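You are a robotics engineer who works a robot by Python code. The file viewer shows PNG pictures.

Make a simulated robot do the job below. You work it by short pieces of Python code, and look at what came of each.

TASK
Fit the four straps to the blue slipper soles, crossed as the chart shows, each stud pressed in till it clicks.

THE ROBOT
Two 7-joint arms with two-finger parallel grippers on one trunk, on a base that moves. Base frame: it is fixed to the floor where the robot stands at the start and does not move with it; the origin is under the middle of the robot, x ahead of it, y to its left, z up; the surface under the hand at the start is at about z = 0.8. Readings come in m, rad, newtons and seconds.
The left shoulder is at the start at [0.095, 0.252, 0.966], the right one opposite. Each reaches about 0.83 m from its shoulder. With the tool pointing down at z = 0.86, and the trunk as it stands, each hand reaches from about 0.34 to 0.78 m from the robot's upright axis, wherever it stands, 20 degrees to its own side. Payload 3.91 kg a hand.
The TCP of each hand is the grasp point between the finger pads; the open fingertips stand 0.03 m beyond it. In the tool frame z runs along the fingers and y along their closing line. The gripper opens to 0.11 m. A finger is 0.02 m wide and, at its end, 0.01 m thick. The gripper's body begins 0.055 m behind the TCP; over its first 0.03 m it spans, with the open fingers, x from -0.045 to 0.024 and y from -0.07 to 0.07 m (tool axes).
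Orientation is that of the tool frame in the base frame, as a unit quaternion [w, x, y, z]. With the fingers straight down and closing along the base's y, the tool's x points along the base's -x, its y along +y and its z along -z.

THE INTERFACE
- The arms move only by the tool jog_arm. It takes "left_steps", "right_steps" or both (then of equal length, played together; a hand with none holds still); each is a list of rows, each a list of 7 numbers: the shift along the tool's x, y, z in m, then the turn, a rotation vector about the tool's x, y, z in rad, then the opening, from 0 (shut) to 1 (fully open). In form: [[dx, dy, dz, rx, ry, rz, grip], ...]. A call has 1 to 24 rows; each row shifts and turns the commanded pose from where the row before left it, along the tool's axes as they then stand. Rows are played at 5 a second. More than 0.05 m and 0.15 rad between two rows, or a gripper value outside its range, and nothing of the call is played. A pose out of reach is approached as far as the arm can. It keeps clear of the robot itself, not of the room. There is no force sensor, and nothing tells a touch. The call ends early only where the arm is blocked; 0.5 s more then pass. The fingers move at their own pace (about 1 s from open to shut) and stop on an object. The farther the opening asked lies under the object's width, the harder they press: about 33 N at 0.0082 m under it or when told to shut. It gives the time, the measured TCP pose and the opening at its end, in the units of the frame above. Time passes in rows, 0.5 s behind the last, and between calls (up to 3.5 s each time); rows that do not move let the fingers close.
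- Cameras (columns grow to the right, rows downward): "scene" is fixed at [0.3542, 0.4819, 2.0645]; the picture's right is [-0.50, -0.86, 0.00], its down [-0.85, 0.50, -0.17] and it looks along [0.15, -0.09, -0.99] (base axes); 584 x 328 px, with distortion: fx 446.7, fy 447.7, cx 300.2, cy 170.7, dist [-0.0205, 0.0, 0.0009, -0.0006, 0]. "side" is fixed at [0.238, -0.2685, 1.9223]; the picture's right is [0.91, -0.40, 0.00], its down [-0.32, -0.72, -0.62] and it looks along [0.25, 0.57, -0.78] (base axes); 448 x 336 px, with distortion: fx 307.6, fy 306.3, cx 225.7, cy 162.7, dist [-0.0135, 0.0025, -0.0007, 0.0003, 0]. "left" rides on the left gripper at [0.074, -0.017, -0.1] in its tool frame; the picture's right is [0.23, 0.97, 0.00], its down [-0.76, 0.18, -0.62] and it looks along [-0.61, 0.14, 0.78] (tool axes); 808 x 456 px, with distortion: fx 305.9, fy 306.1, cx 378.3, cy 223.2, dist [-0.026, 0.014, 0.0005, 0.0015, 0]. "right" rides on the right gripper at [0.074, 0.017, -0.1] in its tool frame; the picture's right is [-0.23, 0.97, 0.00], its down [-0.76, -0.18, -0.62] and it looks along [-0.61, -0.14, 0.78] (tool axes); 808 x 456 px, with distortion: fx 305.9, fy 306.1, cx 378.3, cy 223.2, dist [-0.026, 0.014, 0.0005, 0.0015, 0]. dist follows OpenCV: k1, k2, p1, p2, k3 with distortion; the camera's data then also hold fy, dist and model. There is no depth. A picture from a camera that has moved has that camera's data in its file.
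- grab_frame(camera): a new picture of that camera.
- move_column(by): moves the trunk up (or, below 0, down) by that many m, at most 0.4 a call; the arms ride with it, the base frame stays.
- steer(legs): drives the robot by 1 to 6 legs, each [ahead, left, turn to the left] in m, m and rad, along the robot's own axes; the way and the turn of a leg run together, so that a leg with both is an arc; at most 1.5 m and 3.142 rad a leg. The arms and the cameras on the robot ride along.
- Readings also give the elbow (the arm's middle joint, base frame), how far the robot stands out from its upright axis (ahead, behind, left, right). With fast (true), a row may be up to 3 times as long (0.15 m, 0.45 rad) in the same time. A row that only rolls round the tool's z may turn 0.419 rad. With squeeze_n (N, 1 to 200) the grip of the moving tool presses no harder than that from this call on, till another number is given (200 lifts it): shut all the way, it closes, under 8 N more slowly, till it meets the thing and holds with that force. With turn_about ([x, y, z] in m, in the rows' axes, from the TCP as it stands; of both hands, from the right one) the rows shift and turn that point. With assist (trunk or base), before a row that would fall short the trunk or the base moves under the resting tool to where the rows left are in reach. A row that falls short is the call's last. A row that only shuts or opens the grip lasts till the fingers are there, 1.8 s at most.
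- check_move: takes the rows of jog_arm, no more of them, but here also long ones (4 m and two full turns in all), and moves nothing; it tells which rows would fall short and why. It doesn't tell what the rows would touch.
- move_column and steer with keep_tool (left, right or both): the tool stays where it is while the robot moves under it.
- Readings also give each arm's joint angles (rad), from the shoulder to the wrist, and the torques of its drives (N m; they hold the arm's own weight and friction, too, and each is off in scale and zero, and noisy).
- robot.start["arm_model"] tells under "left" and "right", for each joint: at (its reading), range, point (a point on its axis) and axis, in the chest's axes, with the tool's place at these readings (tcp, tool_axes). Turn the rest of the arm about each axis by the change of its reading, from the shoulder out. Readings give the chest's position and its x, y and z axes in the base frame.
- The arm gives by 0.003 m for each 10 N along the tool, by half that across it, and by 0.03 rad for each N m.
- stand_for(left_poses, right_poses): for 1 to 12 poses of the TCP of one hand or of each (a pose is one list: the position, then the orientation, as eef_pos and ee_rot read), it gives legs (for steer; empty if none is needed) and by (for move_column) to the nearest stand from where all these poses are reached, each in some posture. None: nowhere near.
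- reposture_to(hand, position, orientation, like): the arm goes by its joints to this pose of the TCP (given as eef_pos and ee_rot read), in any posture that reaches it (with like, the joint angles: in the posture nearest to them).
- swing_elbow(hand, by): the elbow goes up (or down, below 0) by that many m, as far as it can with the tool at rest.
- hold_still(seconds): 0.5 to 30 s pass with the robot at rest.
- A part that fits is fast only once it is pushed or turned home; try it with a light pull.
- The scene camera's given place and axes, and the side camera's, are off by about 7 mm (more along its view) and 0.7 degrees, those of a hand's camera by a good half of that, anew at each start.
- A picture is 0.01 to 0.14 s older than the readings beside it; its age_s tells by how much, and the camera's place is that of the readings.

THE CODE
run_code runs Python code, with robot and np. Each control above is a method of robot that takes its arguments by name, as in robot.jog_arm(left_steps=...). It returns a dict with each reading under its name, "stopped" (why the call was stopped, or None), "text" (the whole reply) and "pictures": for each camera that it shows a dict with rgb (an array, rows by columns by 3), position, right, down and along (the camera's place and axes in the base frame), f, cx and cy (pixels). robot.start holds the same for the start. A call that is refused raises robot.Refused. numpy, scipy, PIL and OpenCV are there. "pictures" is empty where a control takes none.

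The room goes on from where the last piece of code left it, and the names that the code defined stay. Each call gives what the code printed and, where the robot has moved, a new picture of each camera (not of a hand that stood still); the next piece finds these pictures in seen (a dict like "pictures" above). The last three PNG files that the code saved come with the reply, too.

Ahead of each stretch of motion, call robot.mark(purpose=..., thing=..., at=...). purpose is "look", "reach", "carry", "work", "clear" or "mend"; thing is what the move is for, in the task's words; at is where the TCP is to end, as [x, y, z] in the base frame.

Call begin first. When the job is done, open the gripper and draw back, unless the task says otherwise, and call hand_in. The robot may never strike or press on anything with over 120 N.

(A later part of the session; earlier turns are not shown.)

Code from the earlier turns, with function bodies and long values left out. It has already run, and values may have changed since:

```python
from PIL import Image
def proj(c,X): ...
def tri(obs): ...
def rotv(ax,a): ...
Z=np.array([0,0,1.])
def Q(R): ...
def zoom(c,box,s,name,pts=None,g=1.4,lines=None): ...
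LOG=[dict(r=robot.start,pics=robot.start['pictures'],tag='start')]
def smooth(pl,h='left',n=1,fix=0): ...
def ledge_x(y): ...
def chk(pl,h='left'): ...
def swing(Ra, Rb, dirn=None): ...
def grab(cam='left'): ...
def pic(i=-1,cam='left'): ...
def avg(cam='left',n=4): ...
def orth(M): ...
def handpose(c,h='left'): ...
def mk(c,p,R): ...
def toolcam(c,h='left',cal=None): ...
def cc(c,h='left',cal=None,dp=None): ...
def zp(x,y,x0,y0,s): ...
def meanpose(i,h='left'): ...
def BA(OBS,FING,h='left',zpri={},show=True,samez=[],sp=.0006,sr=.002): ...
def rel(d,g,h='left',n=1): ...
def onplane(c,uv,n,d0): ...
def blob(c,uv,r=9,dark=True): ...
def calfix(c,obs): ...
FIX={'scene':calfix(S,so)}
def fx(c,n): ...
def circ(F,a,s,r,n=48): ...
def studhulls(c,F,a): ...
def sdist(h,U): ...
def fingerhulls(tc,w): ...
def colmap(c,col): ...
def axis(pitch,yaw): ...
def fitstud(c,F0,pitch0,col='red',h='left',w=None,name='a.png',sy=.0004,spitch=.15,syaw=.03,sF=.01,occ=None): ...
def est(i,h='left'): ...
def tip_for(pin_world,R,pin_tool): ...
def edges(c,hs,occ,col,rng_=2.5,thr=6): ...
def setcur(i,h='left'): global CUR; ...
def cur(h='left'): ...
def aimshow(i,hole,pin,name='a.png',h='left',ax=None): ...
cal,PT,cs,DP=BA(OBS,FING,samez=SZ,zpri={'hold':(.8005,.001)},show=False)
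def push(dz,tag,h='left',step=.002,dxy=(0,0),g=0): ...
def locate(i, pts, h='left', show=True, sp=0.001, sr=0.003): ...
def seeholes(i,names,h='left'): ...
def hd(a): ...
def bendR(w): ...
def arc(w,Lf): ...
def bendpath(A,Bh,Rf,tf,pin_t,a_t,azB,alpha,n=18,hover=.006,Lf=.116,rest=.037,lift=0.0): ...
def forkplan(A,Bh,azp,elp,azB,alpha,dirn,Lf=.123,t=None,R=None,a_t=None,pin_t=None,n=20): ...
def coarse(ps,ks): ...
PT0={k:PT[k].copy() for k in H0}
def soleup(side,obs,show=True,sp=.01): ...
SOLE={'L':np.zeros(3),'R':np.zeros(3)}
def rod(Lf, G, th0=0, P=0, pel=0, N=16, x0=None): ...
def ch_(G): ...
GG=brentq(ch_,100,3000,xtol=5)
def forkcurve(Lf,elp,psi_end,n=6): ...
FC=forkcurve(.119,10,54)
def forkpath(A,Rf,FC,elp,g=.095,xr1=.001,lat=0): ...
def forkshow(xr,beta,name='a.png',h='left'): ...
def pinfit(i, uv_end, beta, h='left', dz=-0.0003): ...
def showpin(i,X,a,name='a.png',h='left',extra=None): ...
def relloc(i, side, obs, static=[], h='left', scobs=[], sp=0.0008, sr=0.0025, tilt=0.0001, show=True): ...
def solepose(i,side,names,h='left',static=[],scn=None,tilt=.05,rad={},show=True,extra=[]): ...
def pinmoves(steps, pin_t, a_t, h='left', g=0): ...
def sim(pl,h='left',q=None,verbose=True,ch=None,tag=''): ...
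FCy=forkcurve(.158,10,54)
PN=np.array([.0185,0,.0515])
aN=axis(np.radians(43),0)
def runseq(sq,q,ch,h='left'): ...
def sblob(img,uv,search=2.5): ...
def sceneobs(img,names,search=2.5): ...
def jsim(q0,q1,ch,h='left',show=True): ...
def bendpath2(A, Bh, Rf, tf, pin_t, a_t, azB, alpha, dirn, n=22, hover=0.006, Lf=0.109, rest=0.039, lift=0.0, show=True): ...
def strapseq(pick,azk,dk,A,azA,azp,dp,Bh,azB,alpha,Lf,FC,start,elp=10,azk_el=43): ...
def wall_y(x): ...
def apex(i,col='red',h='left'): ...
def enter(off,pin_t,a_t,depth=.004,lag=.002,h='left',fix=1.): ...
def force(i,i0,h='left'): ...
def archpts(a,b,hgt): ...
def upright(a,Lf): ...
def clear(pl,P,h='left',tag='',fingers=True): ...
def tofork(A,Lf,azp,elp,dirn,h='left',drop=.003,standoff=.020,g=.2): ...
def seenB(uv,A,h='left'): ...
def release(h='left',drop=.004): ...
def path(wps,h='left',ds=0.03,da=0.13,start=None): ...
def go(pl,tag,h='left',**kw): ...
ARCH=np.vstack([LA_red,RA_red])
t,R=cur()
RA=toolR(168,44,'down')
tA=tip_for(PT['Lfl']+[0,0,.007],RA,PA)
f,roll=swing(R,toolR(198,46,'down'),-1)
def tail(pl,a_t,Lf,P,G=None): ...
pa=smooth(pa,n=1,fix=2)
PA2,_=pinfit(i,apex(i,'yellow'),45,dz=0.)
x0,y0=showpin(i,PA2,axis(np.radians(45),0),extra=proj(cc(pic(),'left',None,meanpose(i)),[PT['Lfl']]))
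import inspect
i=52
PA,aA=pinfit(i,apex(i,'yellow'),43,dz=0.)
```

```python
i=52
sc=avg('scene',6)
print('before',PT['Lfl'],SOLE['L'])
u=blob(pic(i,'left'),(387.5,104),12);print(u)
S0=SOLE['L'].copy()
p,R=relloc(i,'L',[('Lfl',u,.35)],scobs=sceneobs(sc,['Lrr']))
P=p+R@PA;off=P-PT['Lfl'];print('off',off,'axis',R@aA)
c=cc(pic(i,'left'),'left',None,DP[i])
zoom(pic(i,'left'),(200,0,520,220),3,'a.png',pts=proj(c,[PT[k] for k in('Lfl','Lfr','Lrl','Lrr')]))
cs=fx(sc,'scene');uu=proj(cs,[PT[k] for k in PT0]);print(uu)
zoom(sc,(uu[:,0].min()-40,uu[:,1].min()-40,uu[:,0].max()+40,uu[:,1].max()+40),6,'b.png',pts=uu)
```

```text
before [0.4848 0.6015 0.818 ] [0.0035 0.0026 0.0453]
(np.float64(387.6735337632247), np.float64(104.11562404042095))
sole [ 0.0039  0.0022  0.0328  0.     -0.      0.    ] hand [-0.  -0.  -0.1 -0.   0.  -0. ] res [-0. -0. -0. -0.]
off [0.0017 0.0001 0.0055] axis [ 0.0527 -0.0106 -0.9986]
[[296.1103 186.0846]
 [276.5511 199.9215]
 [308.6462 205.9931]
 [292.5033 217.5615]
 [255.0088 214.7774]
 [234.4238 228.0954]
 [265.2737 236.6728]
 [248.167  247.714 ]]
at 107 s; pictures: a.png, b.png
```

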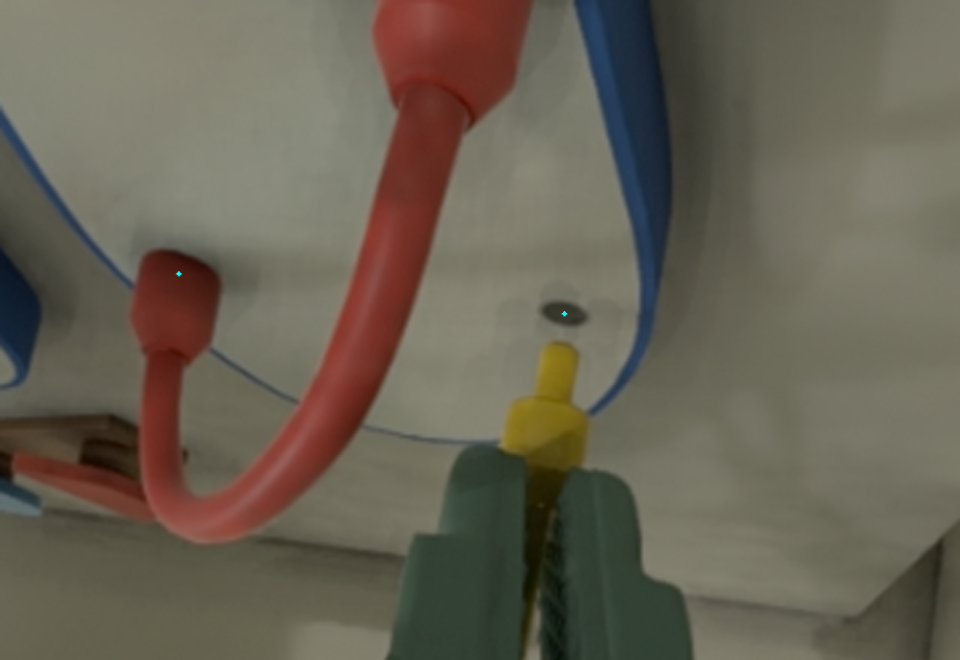

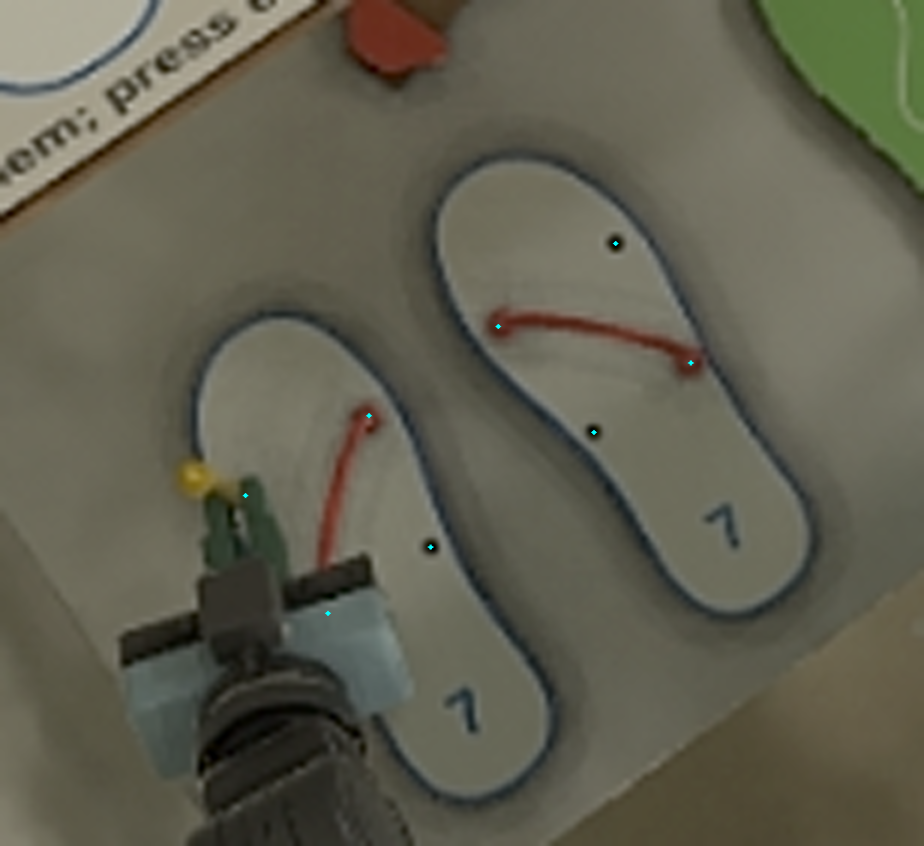

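```python
pl=enter(off,PA,aA)
sim(pl);clear(pl+[(pl[-1][0]-Z*.009,pl[-1][1],0)],archpts('Lfr','Lrl',.04),tag='red')
robot.mark(purpose='carry',thing='yellow strap stud into the left sole front-left hole',at=[float(v) for v in pl[-1][0]-.03*pl[-1][1][:,2]])
go(pl,'enter3')
i=len(LOG)-1;LOG[i]['pics']['left']=avg('left',4)
print(force(i,52),cur()[0])
showpin(i,PA,aA)
```

```text
n 4 err 0.0000 margin 0.80 (j4) ledge 0.213 wall 0.028 bodyz 0.887 camz 0.867 armz 0.931 q [ 0.68  1.43  0.23  1.72  1.64 -1.1  -0.25] el [0.04 0.59 0.92]
red clear {'body': (0.023, 4), 'top': (0.027, 4), 'cam': (0.074, 4), 'wrist': (0.079, 4), 'finger': (0.007, 4)}
53 enter3 tip [0.4841 0.6022 0.8421] err mm [-0.6  1.1  1.2] rot [ 0.002 -0.001 -0.007] open 0.0053 q [0.675, 1.435, 0.227, 1.71, 1.651, -1.1, -0.265] elbow [0.0416, 0.5965, 0.9262]
[-0.6  0.7 -3.2] [0.4847 0.6026 0.8434]
at 109 s; pictures: scene, left, side, a.png
```

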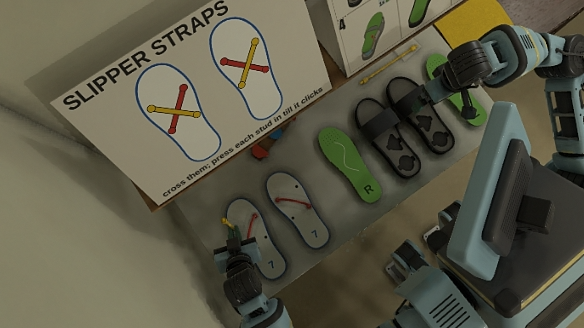

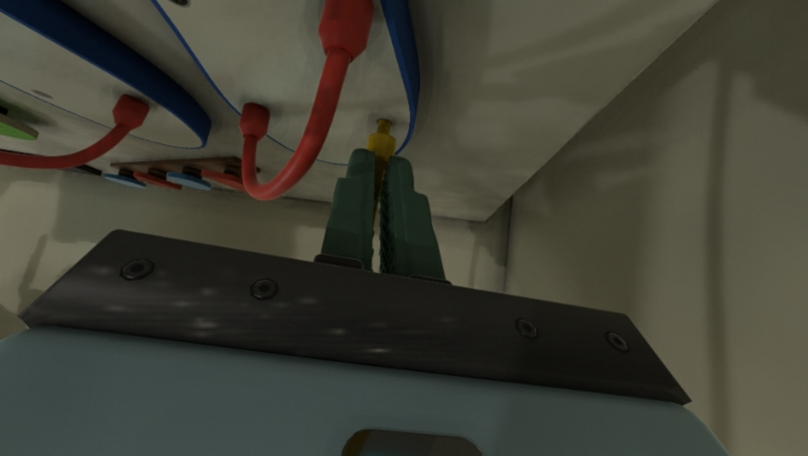

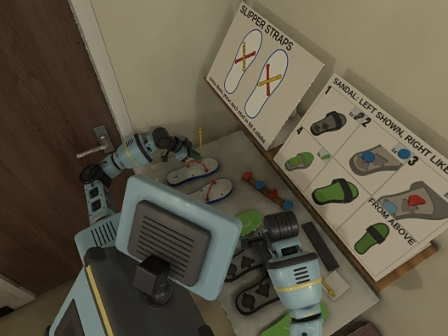

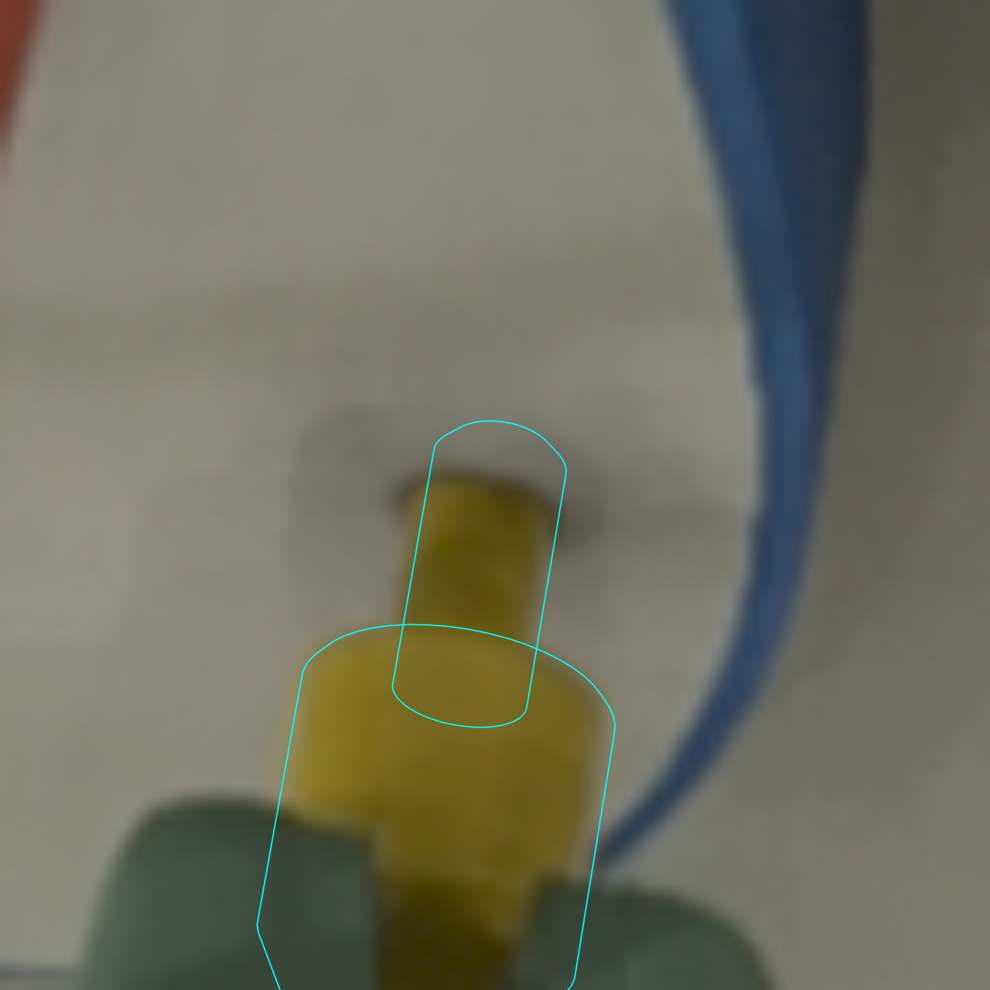

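```python
t,R=cur()
robot.mark(purpose='work',thing='press the yellow strap stud home',at=[float(v) for v in t-.03*R[:,2]-Z*.009])
push(.020,'press3',step=.0029)
i=len(LOG)-1
print(force(i,52),cur()[0])
showpin(i,PA,aA)
```

```text
54 press3 tip [0.4841 0.6027 0.8336] err mm [-0.6  0.1 10.2] rot [ 0.003 -0.021  0.002] open 0.0056 q [0.641, 1.389, 0.265, 1.719, 1.614, -1.091, -0.278] elbow [0.0352, 0.5923, 0.9136]
torques [-0.15, 10.37, -0.44, 0.16, -0.65, -1.57, -0.13]
[  4.4   0.6 -21. ] [0.4847 0.6021 0.834 ]
at 111 s; pictures: scene, left, side, a.png
```

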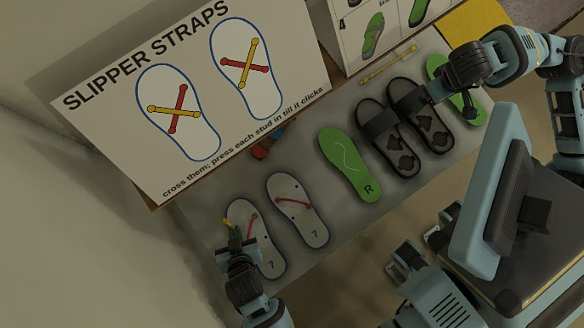

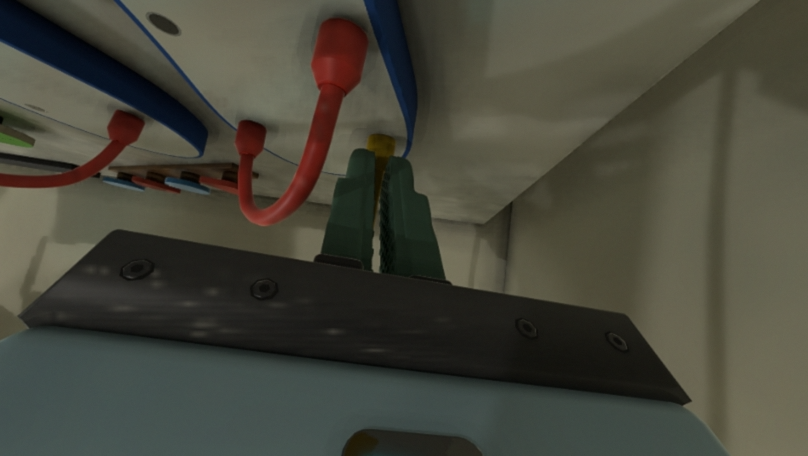

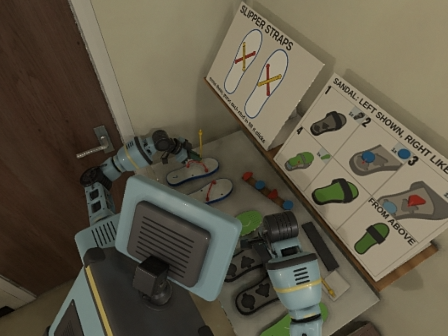

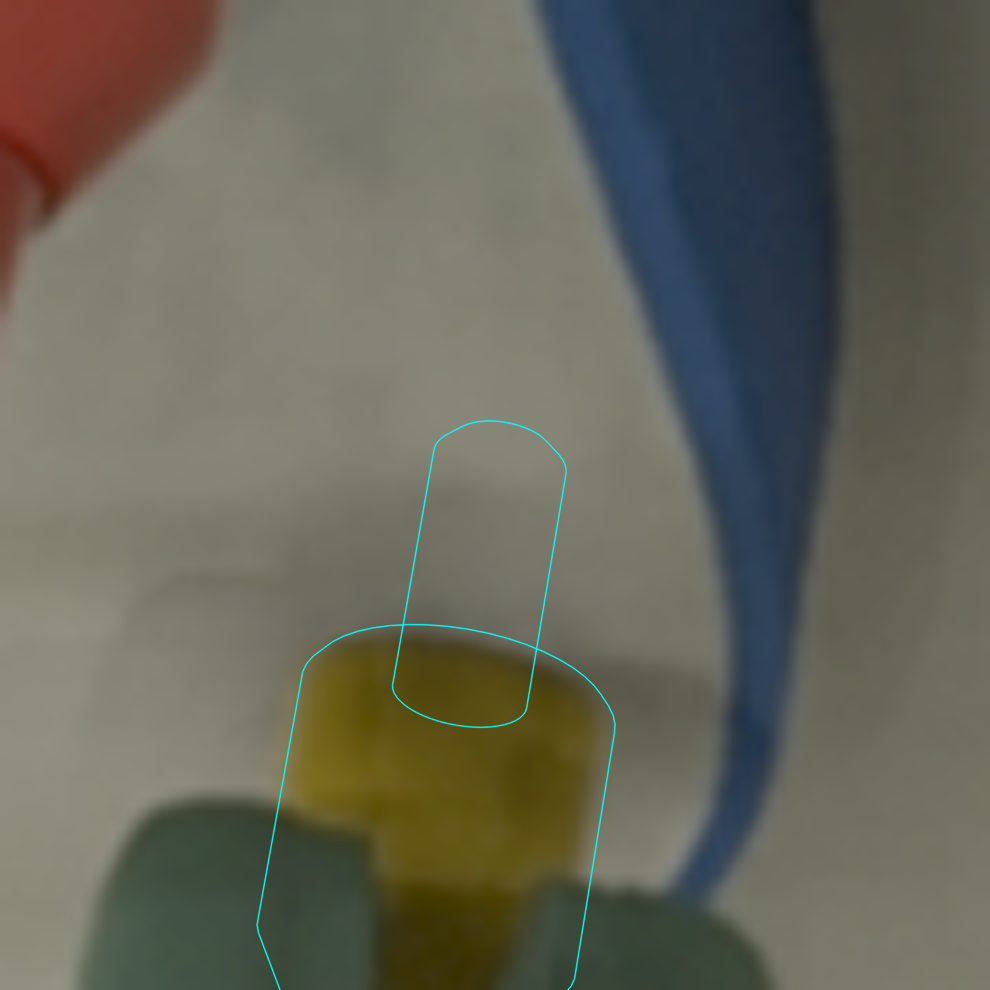

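```python
t,R=cur()
robot.mark(purpose='work',thing='finish the press and check the yellow stud with a light pull',at=[float(v) for v in t-.03*R[:,2]+Z*.004])
pl=[(t-Z*.002,R,0),(t-Z*.002,R,0)]+[(t-Z*.002+Z*.0175*k/4,R,0) for k in range(1,5)]
go(pl,'pull3');i=len(LOG)-1;LOG[i]['pics']['left']=avg('left',4)
print(force(i,52),cur()[0])
showpin(i,PA,aA)
a=zoom(pic(54),(150,0,450,220),3,None);b=zoom(pic(i),(150,0,450,220),3,None);Image.fromarray(np.vstack([a,b])).save('b.png')
```

```text
55 pull3 tip [0.4849 0.6005 0.835 ] err mm [  0.2  -1.5 -14.5] rot [-0.003  0.024 -0.004] open 0.0051 q [0.675, 1.428, 0.213, 1.714, 1.642, -1.093, -0.264] elbow [0.041, 0.5957, 0.9225]
[-0.5  0.7  1.6] [0.4848 0.6003 0.8362]
at 112 s; pictures: scene, side, a.png, b.png
```

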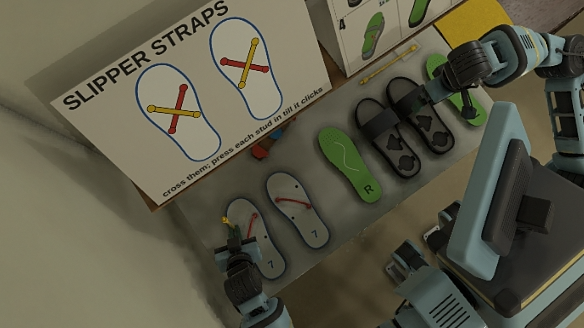

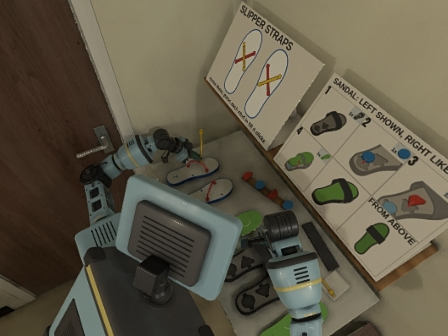

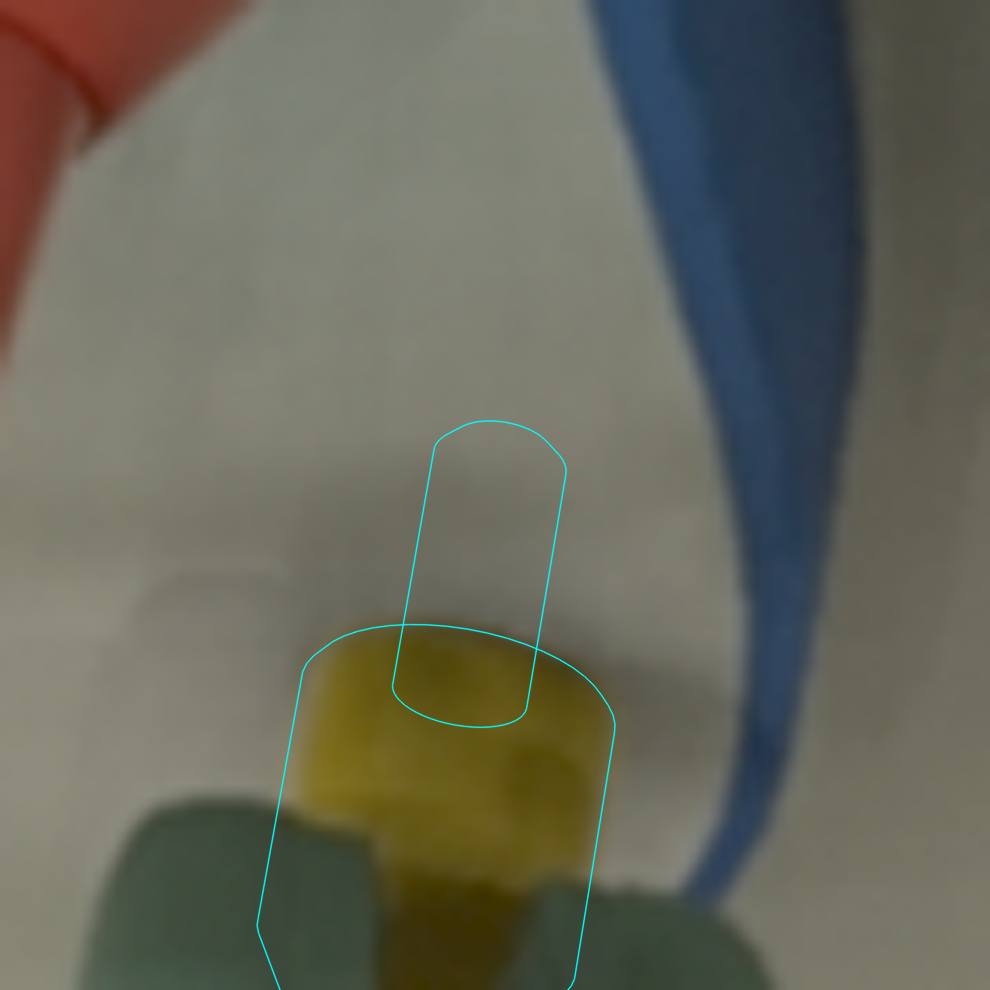

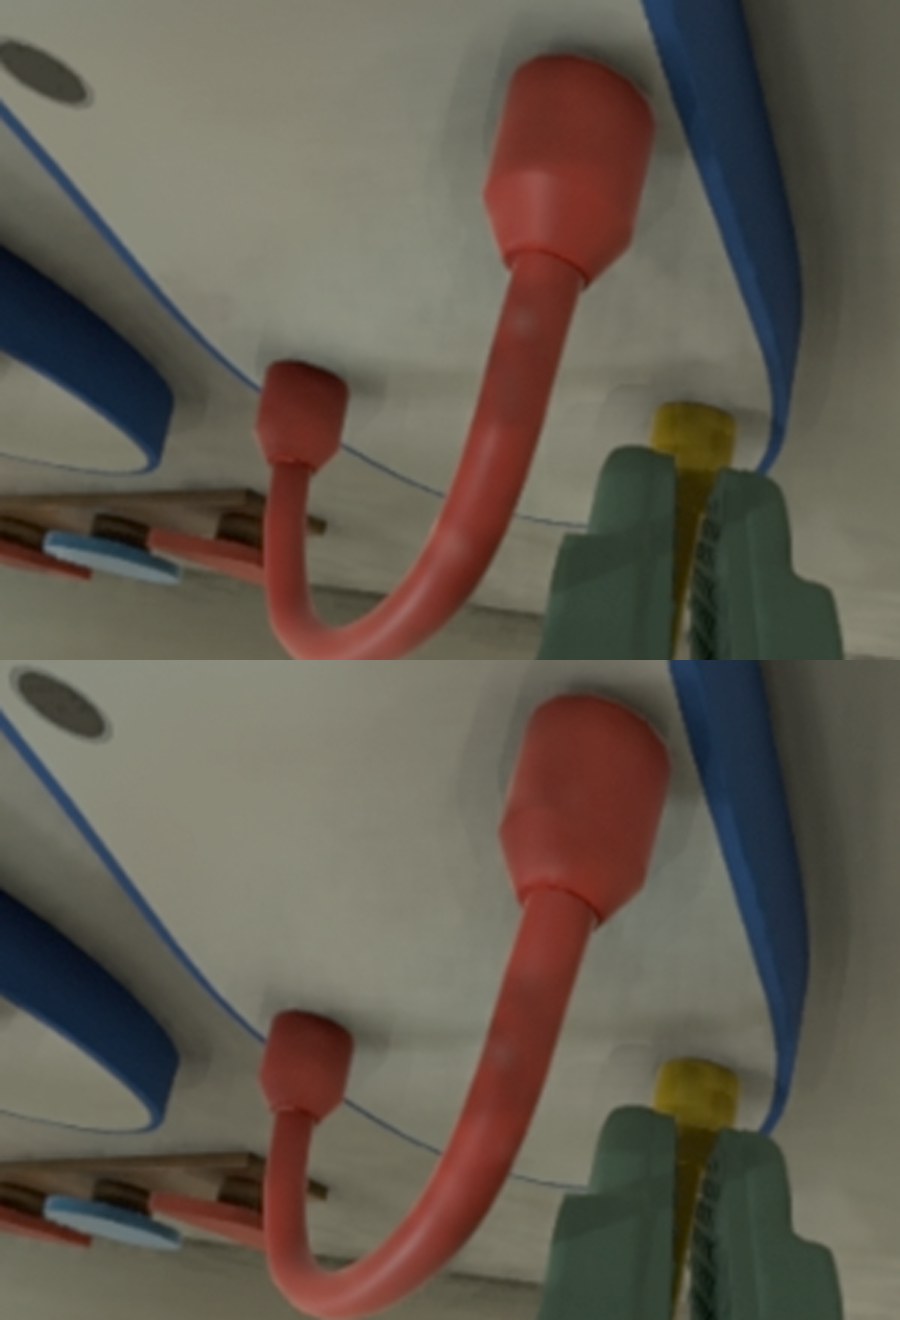

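```python
push(-.0035,'pull3b',step=.002)
i=len(LOG)-1
print(force(i,52),cur()[0])
showpin(i,PA,aA)
a=zoom(pic(55),(150,0,450,220),3,None);b=zoom(pic(i),(150,0,450,220),3,None);Image.fromarray(np.vstack([a,b])).save('b.png')
```

```text
56 pull3b tip [0.4836 0.6014 0.8396] err mm [-1.2  1.2 -0.1] rot [ 0.001 -0.001 -0.001] open 0.0051 q [0.681, 1.435, 0.211, 1.714, 1.648, -1.094, -0.262] elbow [0.0419, 0.5953, 0.9282]
torques [10.2, 16.6, 8.93, 0.93, 0.25, 0.82, -0.04]
[-0.5  0.5  1.4] [0.4845 0.6007 0.8395]
at 113 s; pictures: scene, left, side, a.png, b.png
```

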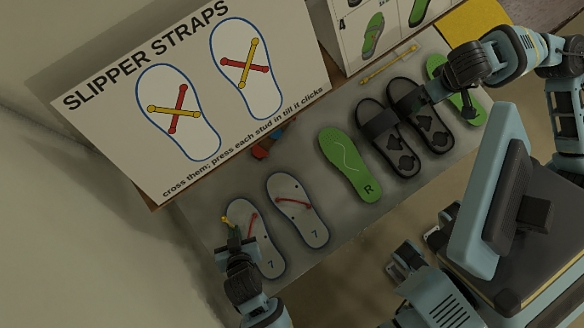

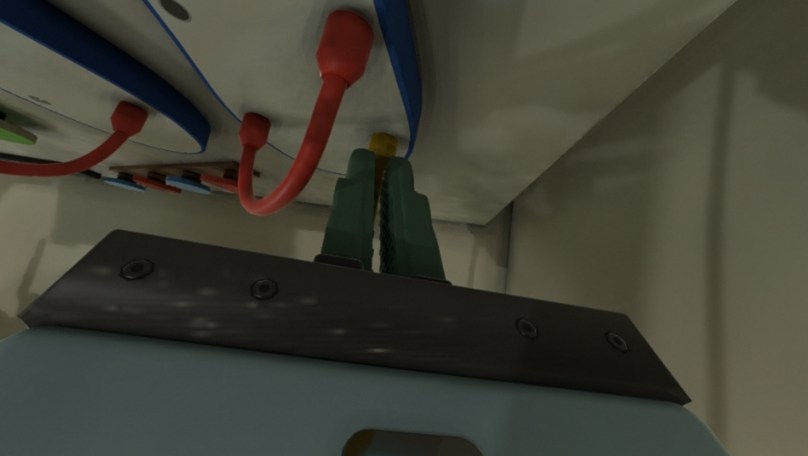

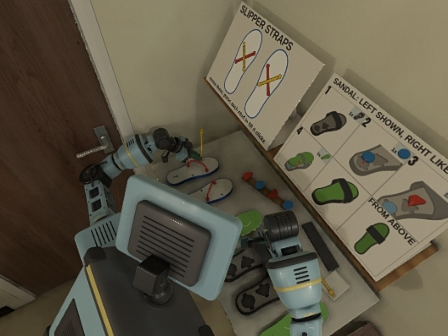

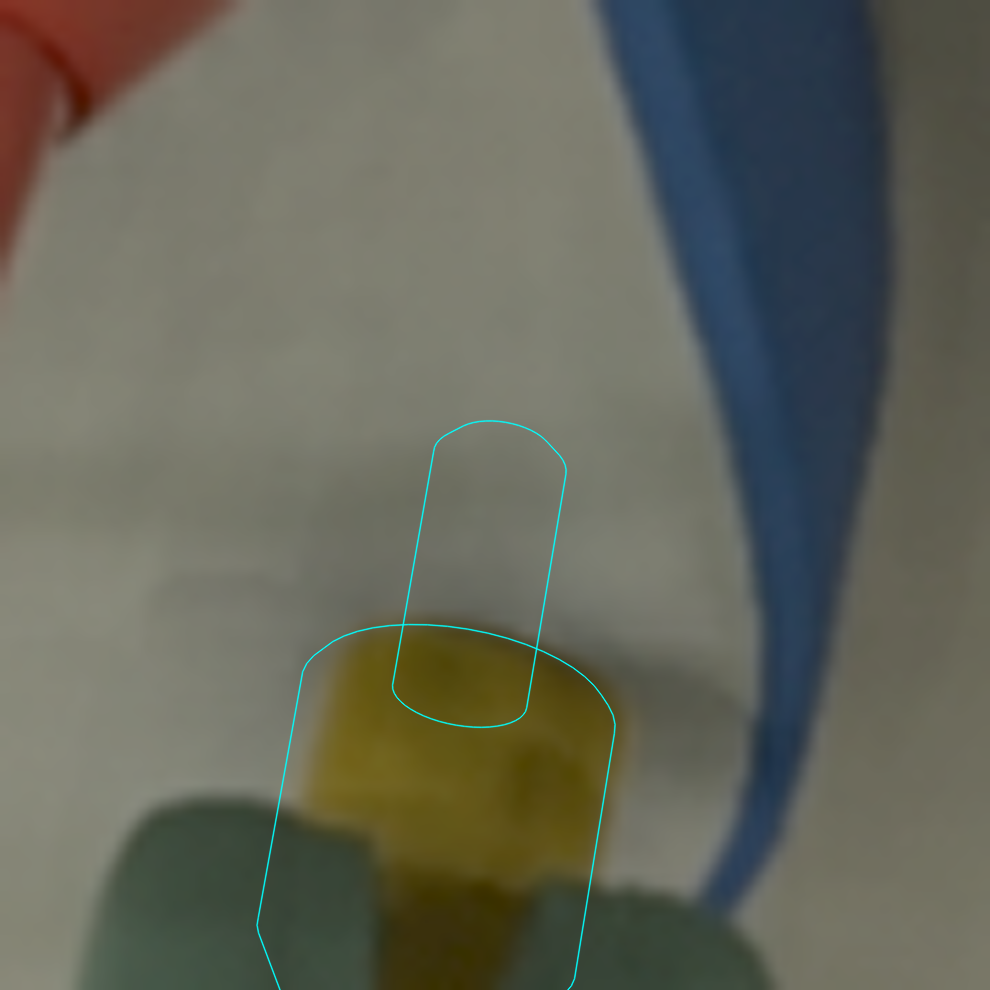

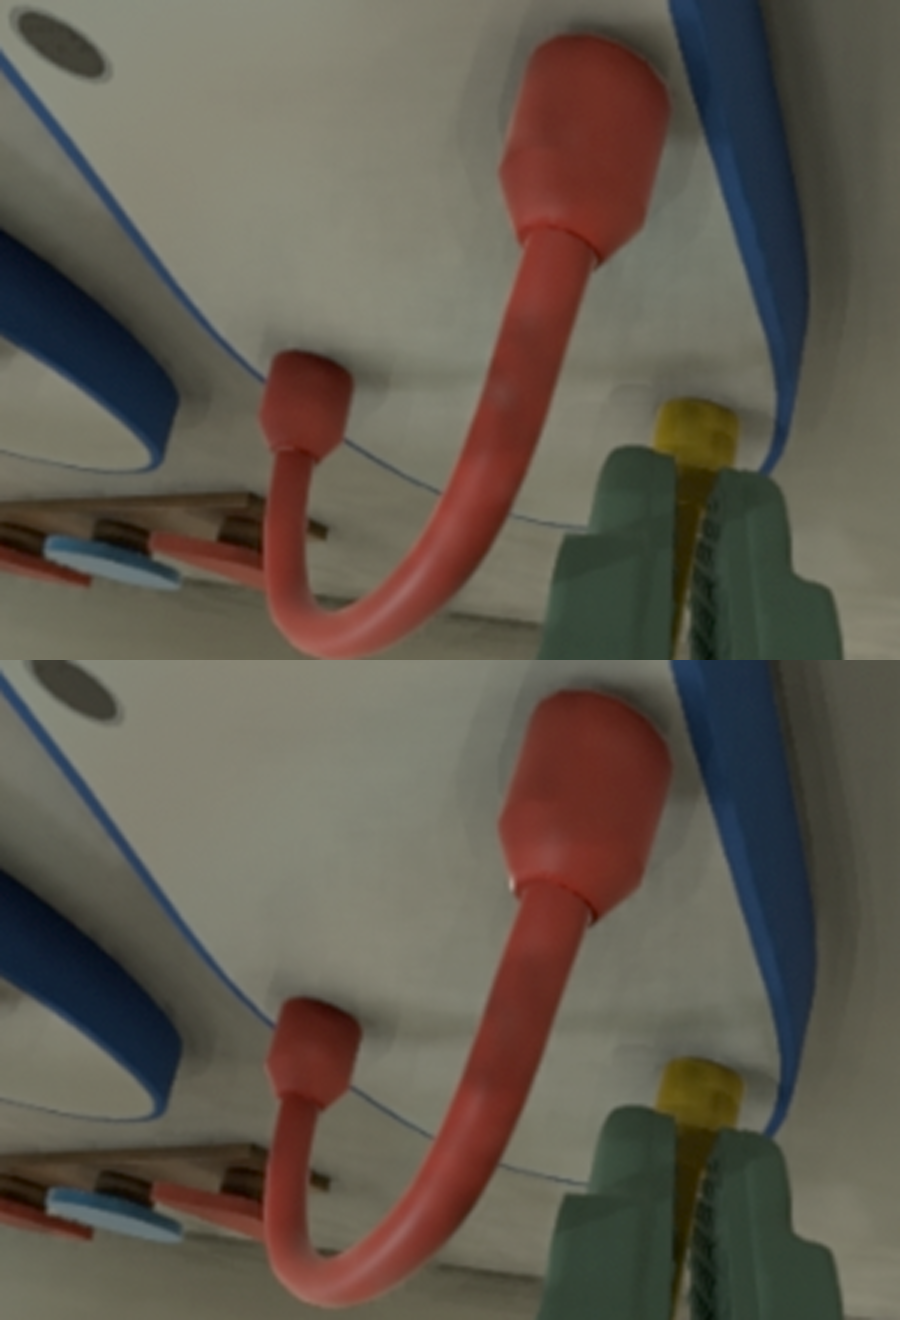

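```python
sc=avg('scene',6);sd=avg('side',6);print(FIX.keys())
cs=fx(sc,'scene');cd=fx(sd,'side') if 'side' in FIX else sd
A=PT['Lfl'];ln=np.array([A+Z*z for z in np.arange(0,.25,.01)])
a=zoom(sc,(204,200,254,250),16,None,pts=proj(cs,ln));b=zoom(sd,(177,118,227,168),16,None,pts=proj(cd,ln))
Image.fromarray(np.hstack([a,b])).save('a.png')
print(GG)
```

```text
dict_keys(['scene', 'side'])
673.7712574107966
at 113 s; pictures: a.png
```

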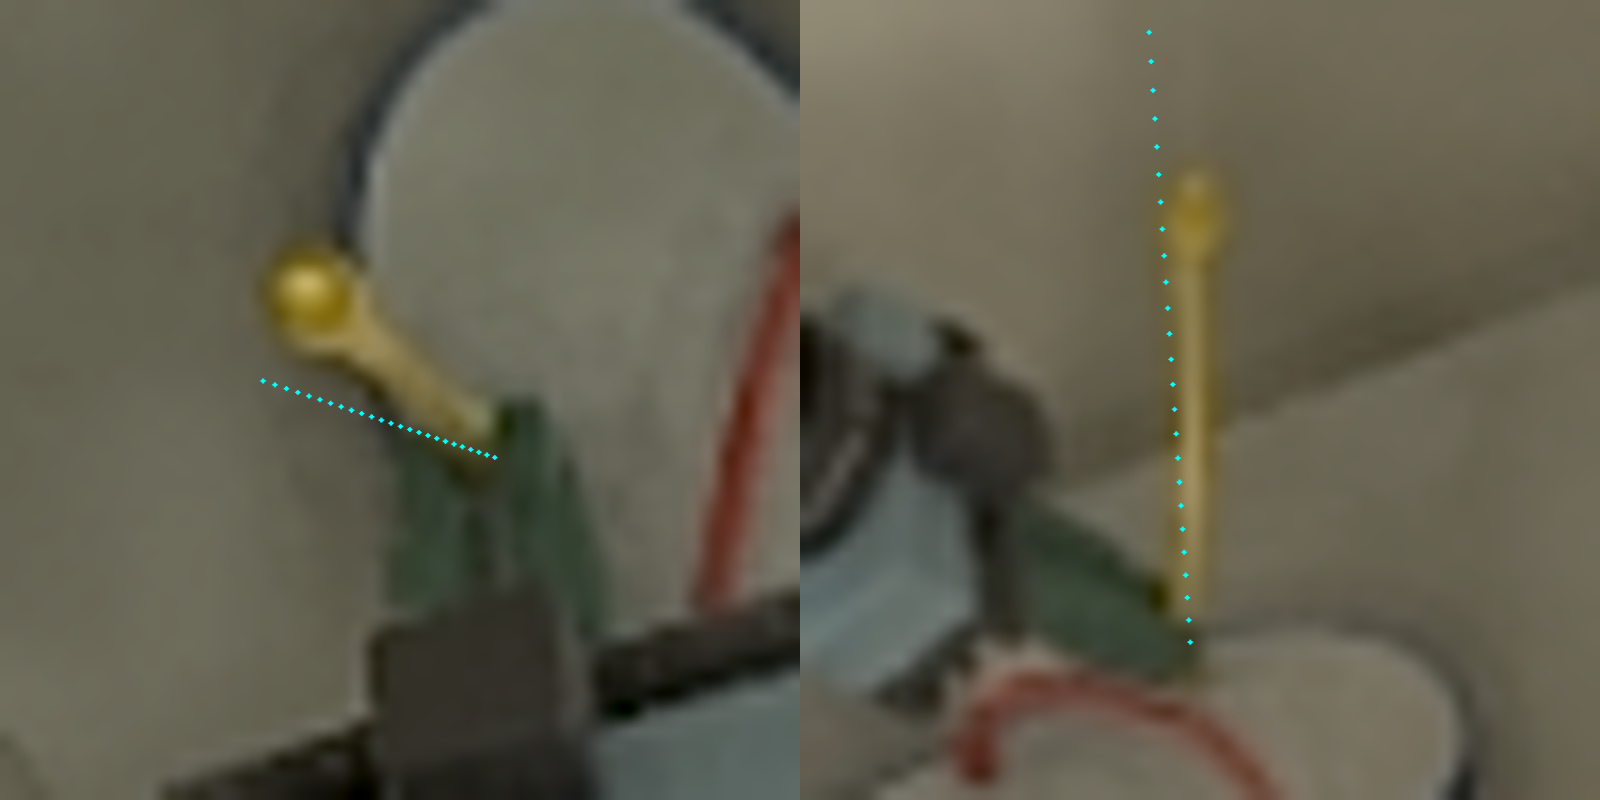

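```python
X,e=tri([(cs,zp(310,292,204,200,16)),(cd,zp(1195-800,213,177,118,16))]);print(X,e,X-PT['Lfl'])
Lfy=.158
FC15=forkcurve(Lfy,15,59);print(np.round(FC15,4));print(np.round(FCy,4));print(np.round(FC,4))
t,R=cur()
for azp,elp in((172,15),(172,12),(170,15),(175,15),(180,15),(172,20)):
    pl,Rf=tofork(PT['Lfl'],Lfy,azp,elp,-1,drop=.005,g=.15)
    q=sim(pl,tag=f'{azp} {elp}');fp=forkpath(PT['Lfl'],Rf,FC15,elp);q=sim(fp,q=q,tag='  fork')
    for azB,alpha in((140,5),(150,5),(160,5)):
        bp=bendpath2(PT['Lfl'],PT['Lrr'],Rf,fp[-1][0],PN,aN,azB,alpha,1,Lf=.148);sim(bp,q=q,tag=f'   bend {azB}')
```

```text
[0.498  0.5967 0.9942] [np.float64(0.004303541679589097), np.float64(0.004303541679589094)] [ 0.0123 -0.004   0.1762]
[[ 9.8333  1.9986  0.0185  0.1617]
 [19.6667  4.2645  0.0371  0.1578]
 [29.5     7.0566  0.0545  0.1515]
 [39.3333 10.7141  0.0704  0.1432]
 [49.1667 16.1549  0.0857  0.1323]
 [59.     24.222   0.0996  0.1193]]
[[ 9.      1.7512  0.0164  0.162 ]
 [18.      3.9021  0.0343  0.1586]
 [27.      6.2051  0.0493  0.1537]
 [36.      9.6357  0.0653  0.1461]
 [45.     14.1114  0.0794  0.1372]
 [54.     20.8022  0.0928  0.1261]]
[[ 9.     11.2361  0.0129  0.1232]
 [18.     22.7116  0.0255  0.1208]
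 [27.     35.1351  0.0377  0.1168]
 [36.     49.7797  0.0496  0.1113]
 [45.     67.5849  0.0606  0.1043]
 [54.     90.5304  0.0708  0.0959]]
172 15 n 28 err 0.0000 margin 0.08 (j7) ledge 0.221 wall 0.006 bodyz 0.880 camz 0.861 armz 0.926 q [ 0.54  1.21  0.78  1.86  1.63 -1.    2.92] el [0.02 0.58 0.87]
  fork n 7 err 0.0000 margin 0.06 (j7) ledge 0.187 wall 0.023 bodyz 0.933 camz 1.053 armz 0.956 q [ 0.28  1.75  0.36  1.67  2.24 -0.25  2.62] el [0.06 0.59 1.02]
twist [4, 1, -50, -41] offsets [ 0.0145 -0.002  -0.0076] [0.0074 0.0075 0.0236] roll 3.37
   bend 140 n 26 err 0.0000 margin 0.46 (j7) ledge 0.176 wall 0.012 bodyz 0.884 camz 0.881 armz 0.936 q [ 0.36  1.43  0.57  1.71  2.03 -1.36 -0.72] el [0.03 0.59 0.93]
twist [6, 5, -52, -51] offsets [ 0.0145 -0.002  -0.0076] [0.0074 0.0075 0.0236] roll 3.28
   bend 150 n 25 err 0.0000 margin 0.45 (j7) ledge 0.176 wall 0.032 bodyz 0.884 camz 0.883 armz 0.934 q [ 0.38  1.34  0.64  1.82  1.85 -1.36 -0.48] el [0.02 0.59 0.9 ]
twist [8, 9, -54, -61] offsets [ 0.0145 -0.002  -0.0076] [0.0074 0.0075 0.0236] roll 3.19
   bend 160 n 24 err 0.0000 margin 0.44 (j7) ledge 0.175 wall 0.036 bodyz 0.885 camz 0.885 armz 0.931 q [ 0.4   1.28  0.67  1.93  1.69 -1.37 -0.24] el [0.01 0.58 0.88]
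172 12 n 28 err 0.0000 margin 0.10 (j7) ledge 0.221 wall 0.004 bodyz 0.880 camz 0.861 armz 0.926 q [ 0.54  1.18  0.79  1.87  1.63 -0.96  2.9 ] el [0.02 0.58 0.85]
  fork n 7 err 0.0000 margin 0.08 (j7) ledge 0.196 wall 0.022 bodyz 0.928 camz 1.047 armz 0.945 q [ 0.25  1.72  0.39  1.68  2.32 -0.21  2.51] el [0.06 0.59 1.01]
twist [5, 3, -49, -41] offsets [ 0.0179 -0.0025 -0.0107] [0.0074 0.0075 0.0236] roll 3.36
   bend 140 n 26 err 0.0000 margin 0.55 (j7) ledge 0.182 wall 0.012 bodyz 0.882 camz 0.881 armz 0.935 q [ 0.35  1.44  0.58  1.71  2.04 -1.36 -0.72] el [0.03 0.59 0.93]
twist [7, 7, -51, -51] offsets [ 0.0179 -0.0025 -0.0107] [0.0074 0.0075 0.0236] roll 3.27
   bend 150 n 25 err 0.0000 margin 0.51 (j4) ledge 0.182 wall 0.032 bodyz 0.882 camz 0.883 armz 0.932 q [ 0.38  1.34  0.64  1.82  1.85 -1.36 -0.48] el [0.02 0.59 0.9 ]
twist [9, 11, -53, -61] offsets [ 0.0179 -0.0025 -0.0107] [0.0074 0.0075 0.0236] roll 3.18
   bend 160 n 24 err 0.0000 margin 0.45 (j4) ledge 0.181 wall 0.037 bodyz 0.883 camz 0.885 armz 0.930 q [ 0.4   1.28  0.67  1.93  1.69 -1.37 -0.24] el [0.02 0.58 0.88]
170 15 n 27 err 0.0000 margin 0.14 (j7) ledge 0.221 wall 0.001 bodyz 0.880 camz 0.861 armz 0.926 q [ 0.53  1.23  0.79  1.83  1.69 -1.    2.86] el [0.02 0.58 0.87]
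  fork n 7 err 0.0000 margin 0.13 (j7) ledge 0.186 wall 0.016 bodyz 0.933 camz 1.053 armz 0.956 q [ 0.24  1.74  0.41  1.65  2.34 -0.29  2.5 ] el [0.06 0.59 1.02]
twist [5, 2, -48, -39] offsets [ 0.0145 -0.0025 -0.0076] [0.0074 0.0075 0.0236] roll 3.35
   bend 140 n 25 err 0.0000 margin 0.57 (j5) ledge 0.176 wall 0.012 bodyz 0.884 camz 0.881 armz 0.937 q [ 0.34  1.44  0.59  1.71  2.04 -1.35 -0.73] el [0.03 0.59 0.93]
twist [6, 6, -50, -49] offsets [ 0.0145 -0.0025 -0.0076] [0.0074 0.0075 0.0236] roll 3.26
   bend 150 n 25 err 0.0000 margin 0.52 (j4) ledge 0.176 wall 0.032 bodyz 0.884 camz 0.883 armz 0.934 q [ 0.36  1.35  0.65  1.82  1.86 -1.35 -0.48] el [0.02 0.59 0.9 ]
twist [8, 10, -52, -59] offsets [ 0.0145 -0.0025 -0.0076] [0.0074 0.0075 0.0236] roll 3.17
   bend 160 n 24 err 0.0000 margin 0.46 (j4) ledge 0.176 wall 0.036 bodyz 0.885 camz 0.885 armz 0.932 q [ 0.38  1.29  0.68  1.93  1.69 -1.36 -0.24] el [0.01 0.58 0.89]
175 15 n 28 err 0.0001 margin 0.02 (j7) ledge 0.221 wall 0.010 bodyz 0.880 camz 0.861 armz 0.926 q [ 0.89  1.02  0.66  1.91  1.39 -1.24  2.98] el [0.08 0.56 0.82]
  fork n 7 err 0.0000 margin 0.02 (j7) ledge 0.188 wall 0.034 bodyz 0.933 camz 1.053 armz 0.824 q [ 1.24  0.79  0.29  1.69  1.12 -1.19  2.86] el [0.17 0.52 0.79]
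twist [4, 0, -54, -44] offsets [ 0.0146 -0.0013 -0.0076] [0.0074 0.0075 0.0236] roll 3.40
   bend 140 n 26 err 0.0000 margin 0.25 (j7) ledge 0.175 wall 0.012 bodyz 0.884 camz 0.881 armz 0.828 q [ 0.74  1.27  0.37  1.71  1.87 -1.54 -0.65] el [0.05 0.58 0.88]
twist [6, 4, -55, -54] offsets [ 0.0146 -0.0013 -0.0076] [0.0074 0.0075 0.0236] roll 3.31
   bend 150 n 25 err 0.0000 margin 0.25 (j7) ledge 0.175 wall 0.032 bodyz 0.884 camz 0.883 armz 0.828 q [ 0.62  1.24  0.51  1.82  1.76 -1.49 -0.44] el [0.03 0.58 0.87]
twist [7, 8, -57, -64] offsets [ 0.0146 -0.0013 -0.0076] [0.0074 0.0075 0.0236] roll 3.22
   bend 160 n 24 err 0.0000 margin 0.25 (j7) ledge 0.174 wall 0.051 bodyz 0.885 camz 0.885 armz 0.828 q [ 0.53  1.23  0.6   1.93  1.64 -1.44 -0.23] el [0.02 0.58 0.87]
180 15 n 28 err 0.0000 margin 0.02 (j7) ledge 0.221 wall 0.017 bodyz 0.880 camz 0.861 armz 0.926 q [ 1.19  0.75  0.65  1.98  1.09 -1.56  2.96] el [0.16 0.52 0.78]
  fork n 7 err 0.0000 margin 0.06 (j7) ledge 0.189 wall 0.053 bodyz 0.933 camz 1.053 armz 0.713 q [ 1.38  0.5   0.49  1.73  0.8  -1.43  2.74] el [0.24 0.46 0.77]
twist [3, -2, -59, -49] offsets [ 0.0147  0.     -0.0076] [0.0074 0.0075 0.0236] roll 3.46
   bend 140 n 26 err 0.0000 margin 0.36 (j7) ledge 0.173 wall 0.012 bodyz 0.884 camz 0.881 armz 0.715 q [ 0.78  1.24  0.37  1.71  1.84 -1.58 -0.64] el [0.05 0.58 0.87]
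twist [5, 1, -61, -59] offsets [ 0.0147  0.     -0.0076] [0.0074 0.0075 0.0236] roll 3.36
   bend 150 n 25 err 0.0000 margin 0.36 (j7) ledge 0.173 wall 0.032 bodyz 0.884 camz 0.883 armz 0.715 q [ 0.67  1.21  0.49  1.82  1.73 -1.52 -0.44] el [0.04 0.58 0.86]
twist [6, 6, -63, -69] offsets [ 0.0147  0.     -0.0076] [0.0074 0.0075 0.0236] roll 3.27
   bend 160 n 25 err 0.0000 margin 0.36 (j7) ledge 0.172 wall 0.054 bodyz 0.885 camz 0.885 armz 0.715 q [ 0.59  1.19  0.58  1.93  1.62 -1.48 -0.23] el [0.03 0.58 0.86]
172 20 n 28 err 0.0000 margin 0.05 (j7) ledge 0.221 wall 0.008 bodyz 0.880 camz 0.861 armz 0.926 q [ 0.55  1.28  0.77  1.83  1.64 -1.06  2.96] el [0.02 0.59 0.89]
  fork n 7 err 0.0000 margin 0.04 (j7) ledge 0.172 wall 0.025 bodyz 0.941 camz 1.063 armz 0.975 q [ 0.27  1.79  0.38  1.64  2.14 -0.35  2.75] el [0.07 0.59 1.03]
twist [2, -1, -52, -41] offsets [ 0.0093 -0.0013 -0.0022] [0.0074 0.0075 0.0236] roll 3.39
   bend 140 n 26 err 0.0000 margin 0.36 (j7) ledge 0.164 wall 0.012 bodyz 0.886 camz 0.881 armz 0.939 q [ 0.36  1.43  0.58  1.71  2.04 -1.36 -0.72] el [0.03 0.59 0.93]
twist [4, 2, -54, -51] offsets [ 0.0093 -0.0013 -0.0022] [0.0074 0.0075 0.0236] roll 3.29
   bend 150 n 25 err 0.0000 margin 0.35 (j7) ledge 0.164 wall 0.032 bodyz 0.887 camz 0.883 armz 0.936 q [ 0.37  1.34  0.64  1.82  1.86 -1.36 -0.48] el [0.02 0.59 0.9 ]
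twist [6, 6, -56, -61] offsets [ 0.0093 -0.0013 -0.0022] [0.0074 0.0075 0.0236] roll 3.20
   bend 160 n 24 err 0.0000 margin 0.33 (j7) ledge 0.164 wall 0.036 bodyz 0.887 camz 0.885 armz 0.934 q [ 0.39  1.28  0.68  1.93  1.69 -1.36 -0.24] el [0.01 0.58 0.89]
at 113 s; pictures: none, as the robot has not moved
```

```python
uu=proj(cd,[PT[k] for k in PT0]);print(dict(zip(PT0,np.round(uu,1).tolist())))
zoom(sd,(160,120,240,210),12,'a.png',pts=uu)
```

```text
{'Rfr': [221.9, 192.2], 'Rfl': [214.5, 180.5], 'Rrr': [207.3, 197.9], 'Rrl': [201.3, 187.9], 'Lfr': [207.0, 168.4], 'Lfl': [200.9, 157.6], 'Lrr': [192.3, 172.2], 'Lrl': [187.5, 163.1]}
at 113 s; pictures: a.png
```

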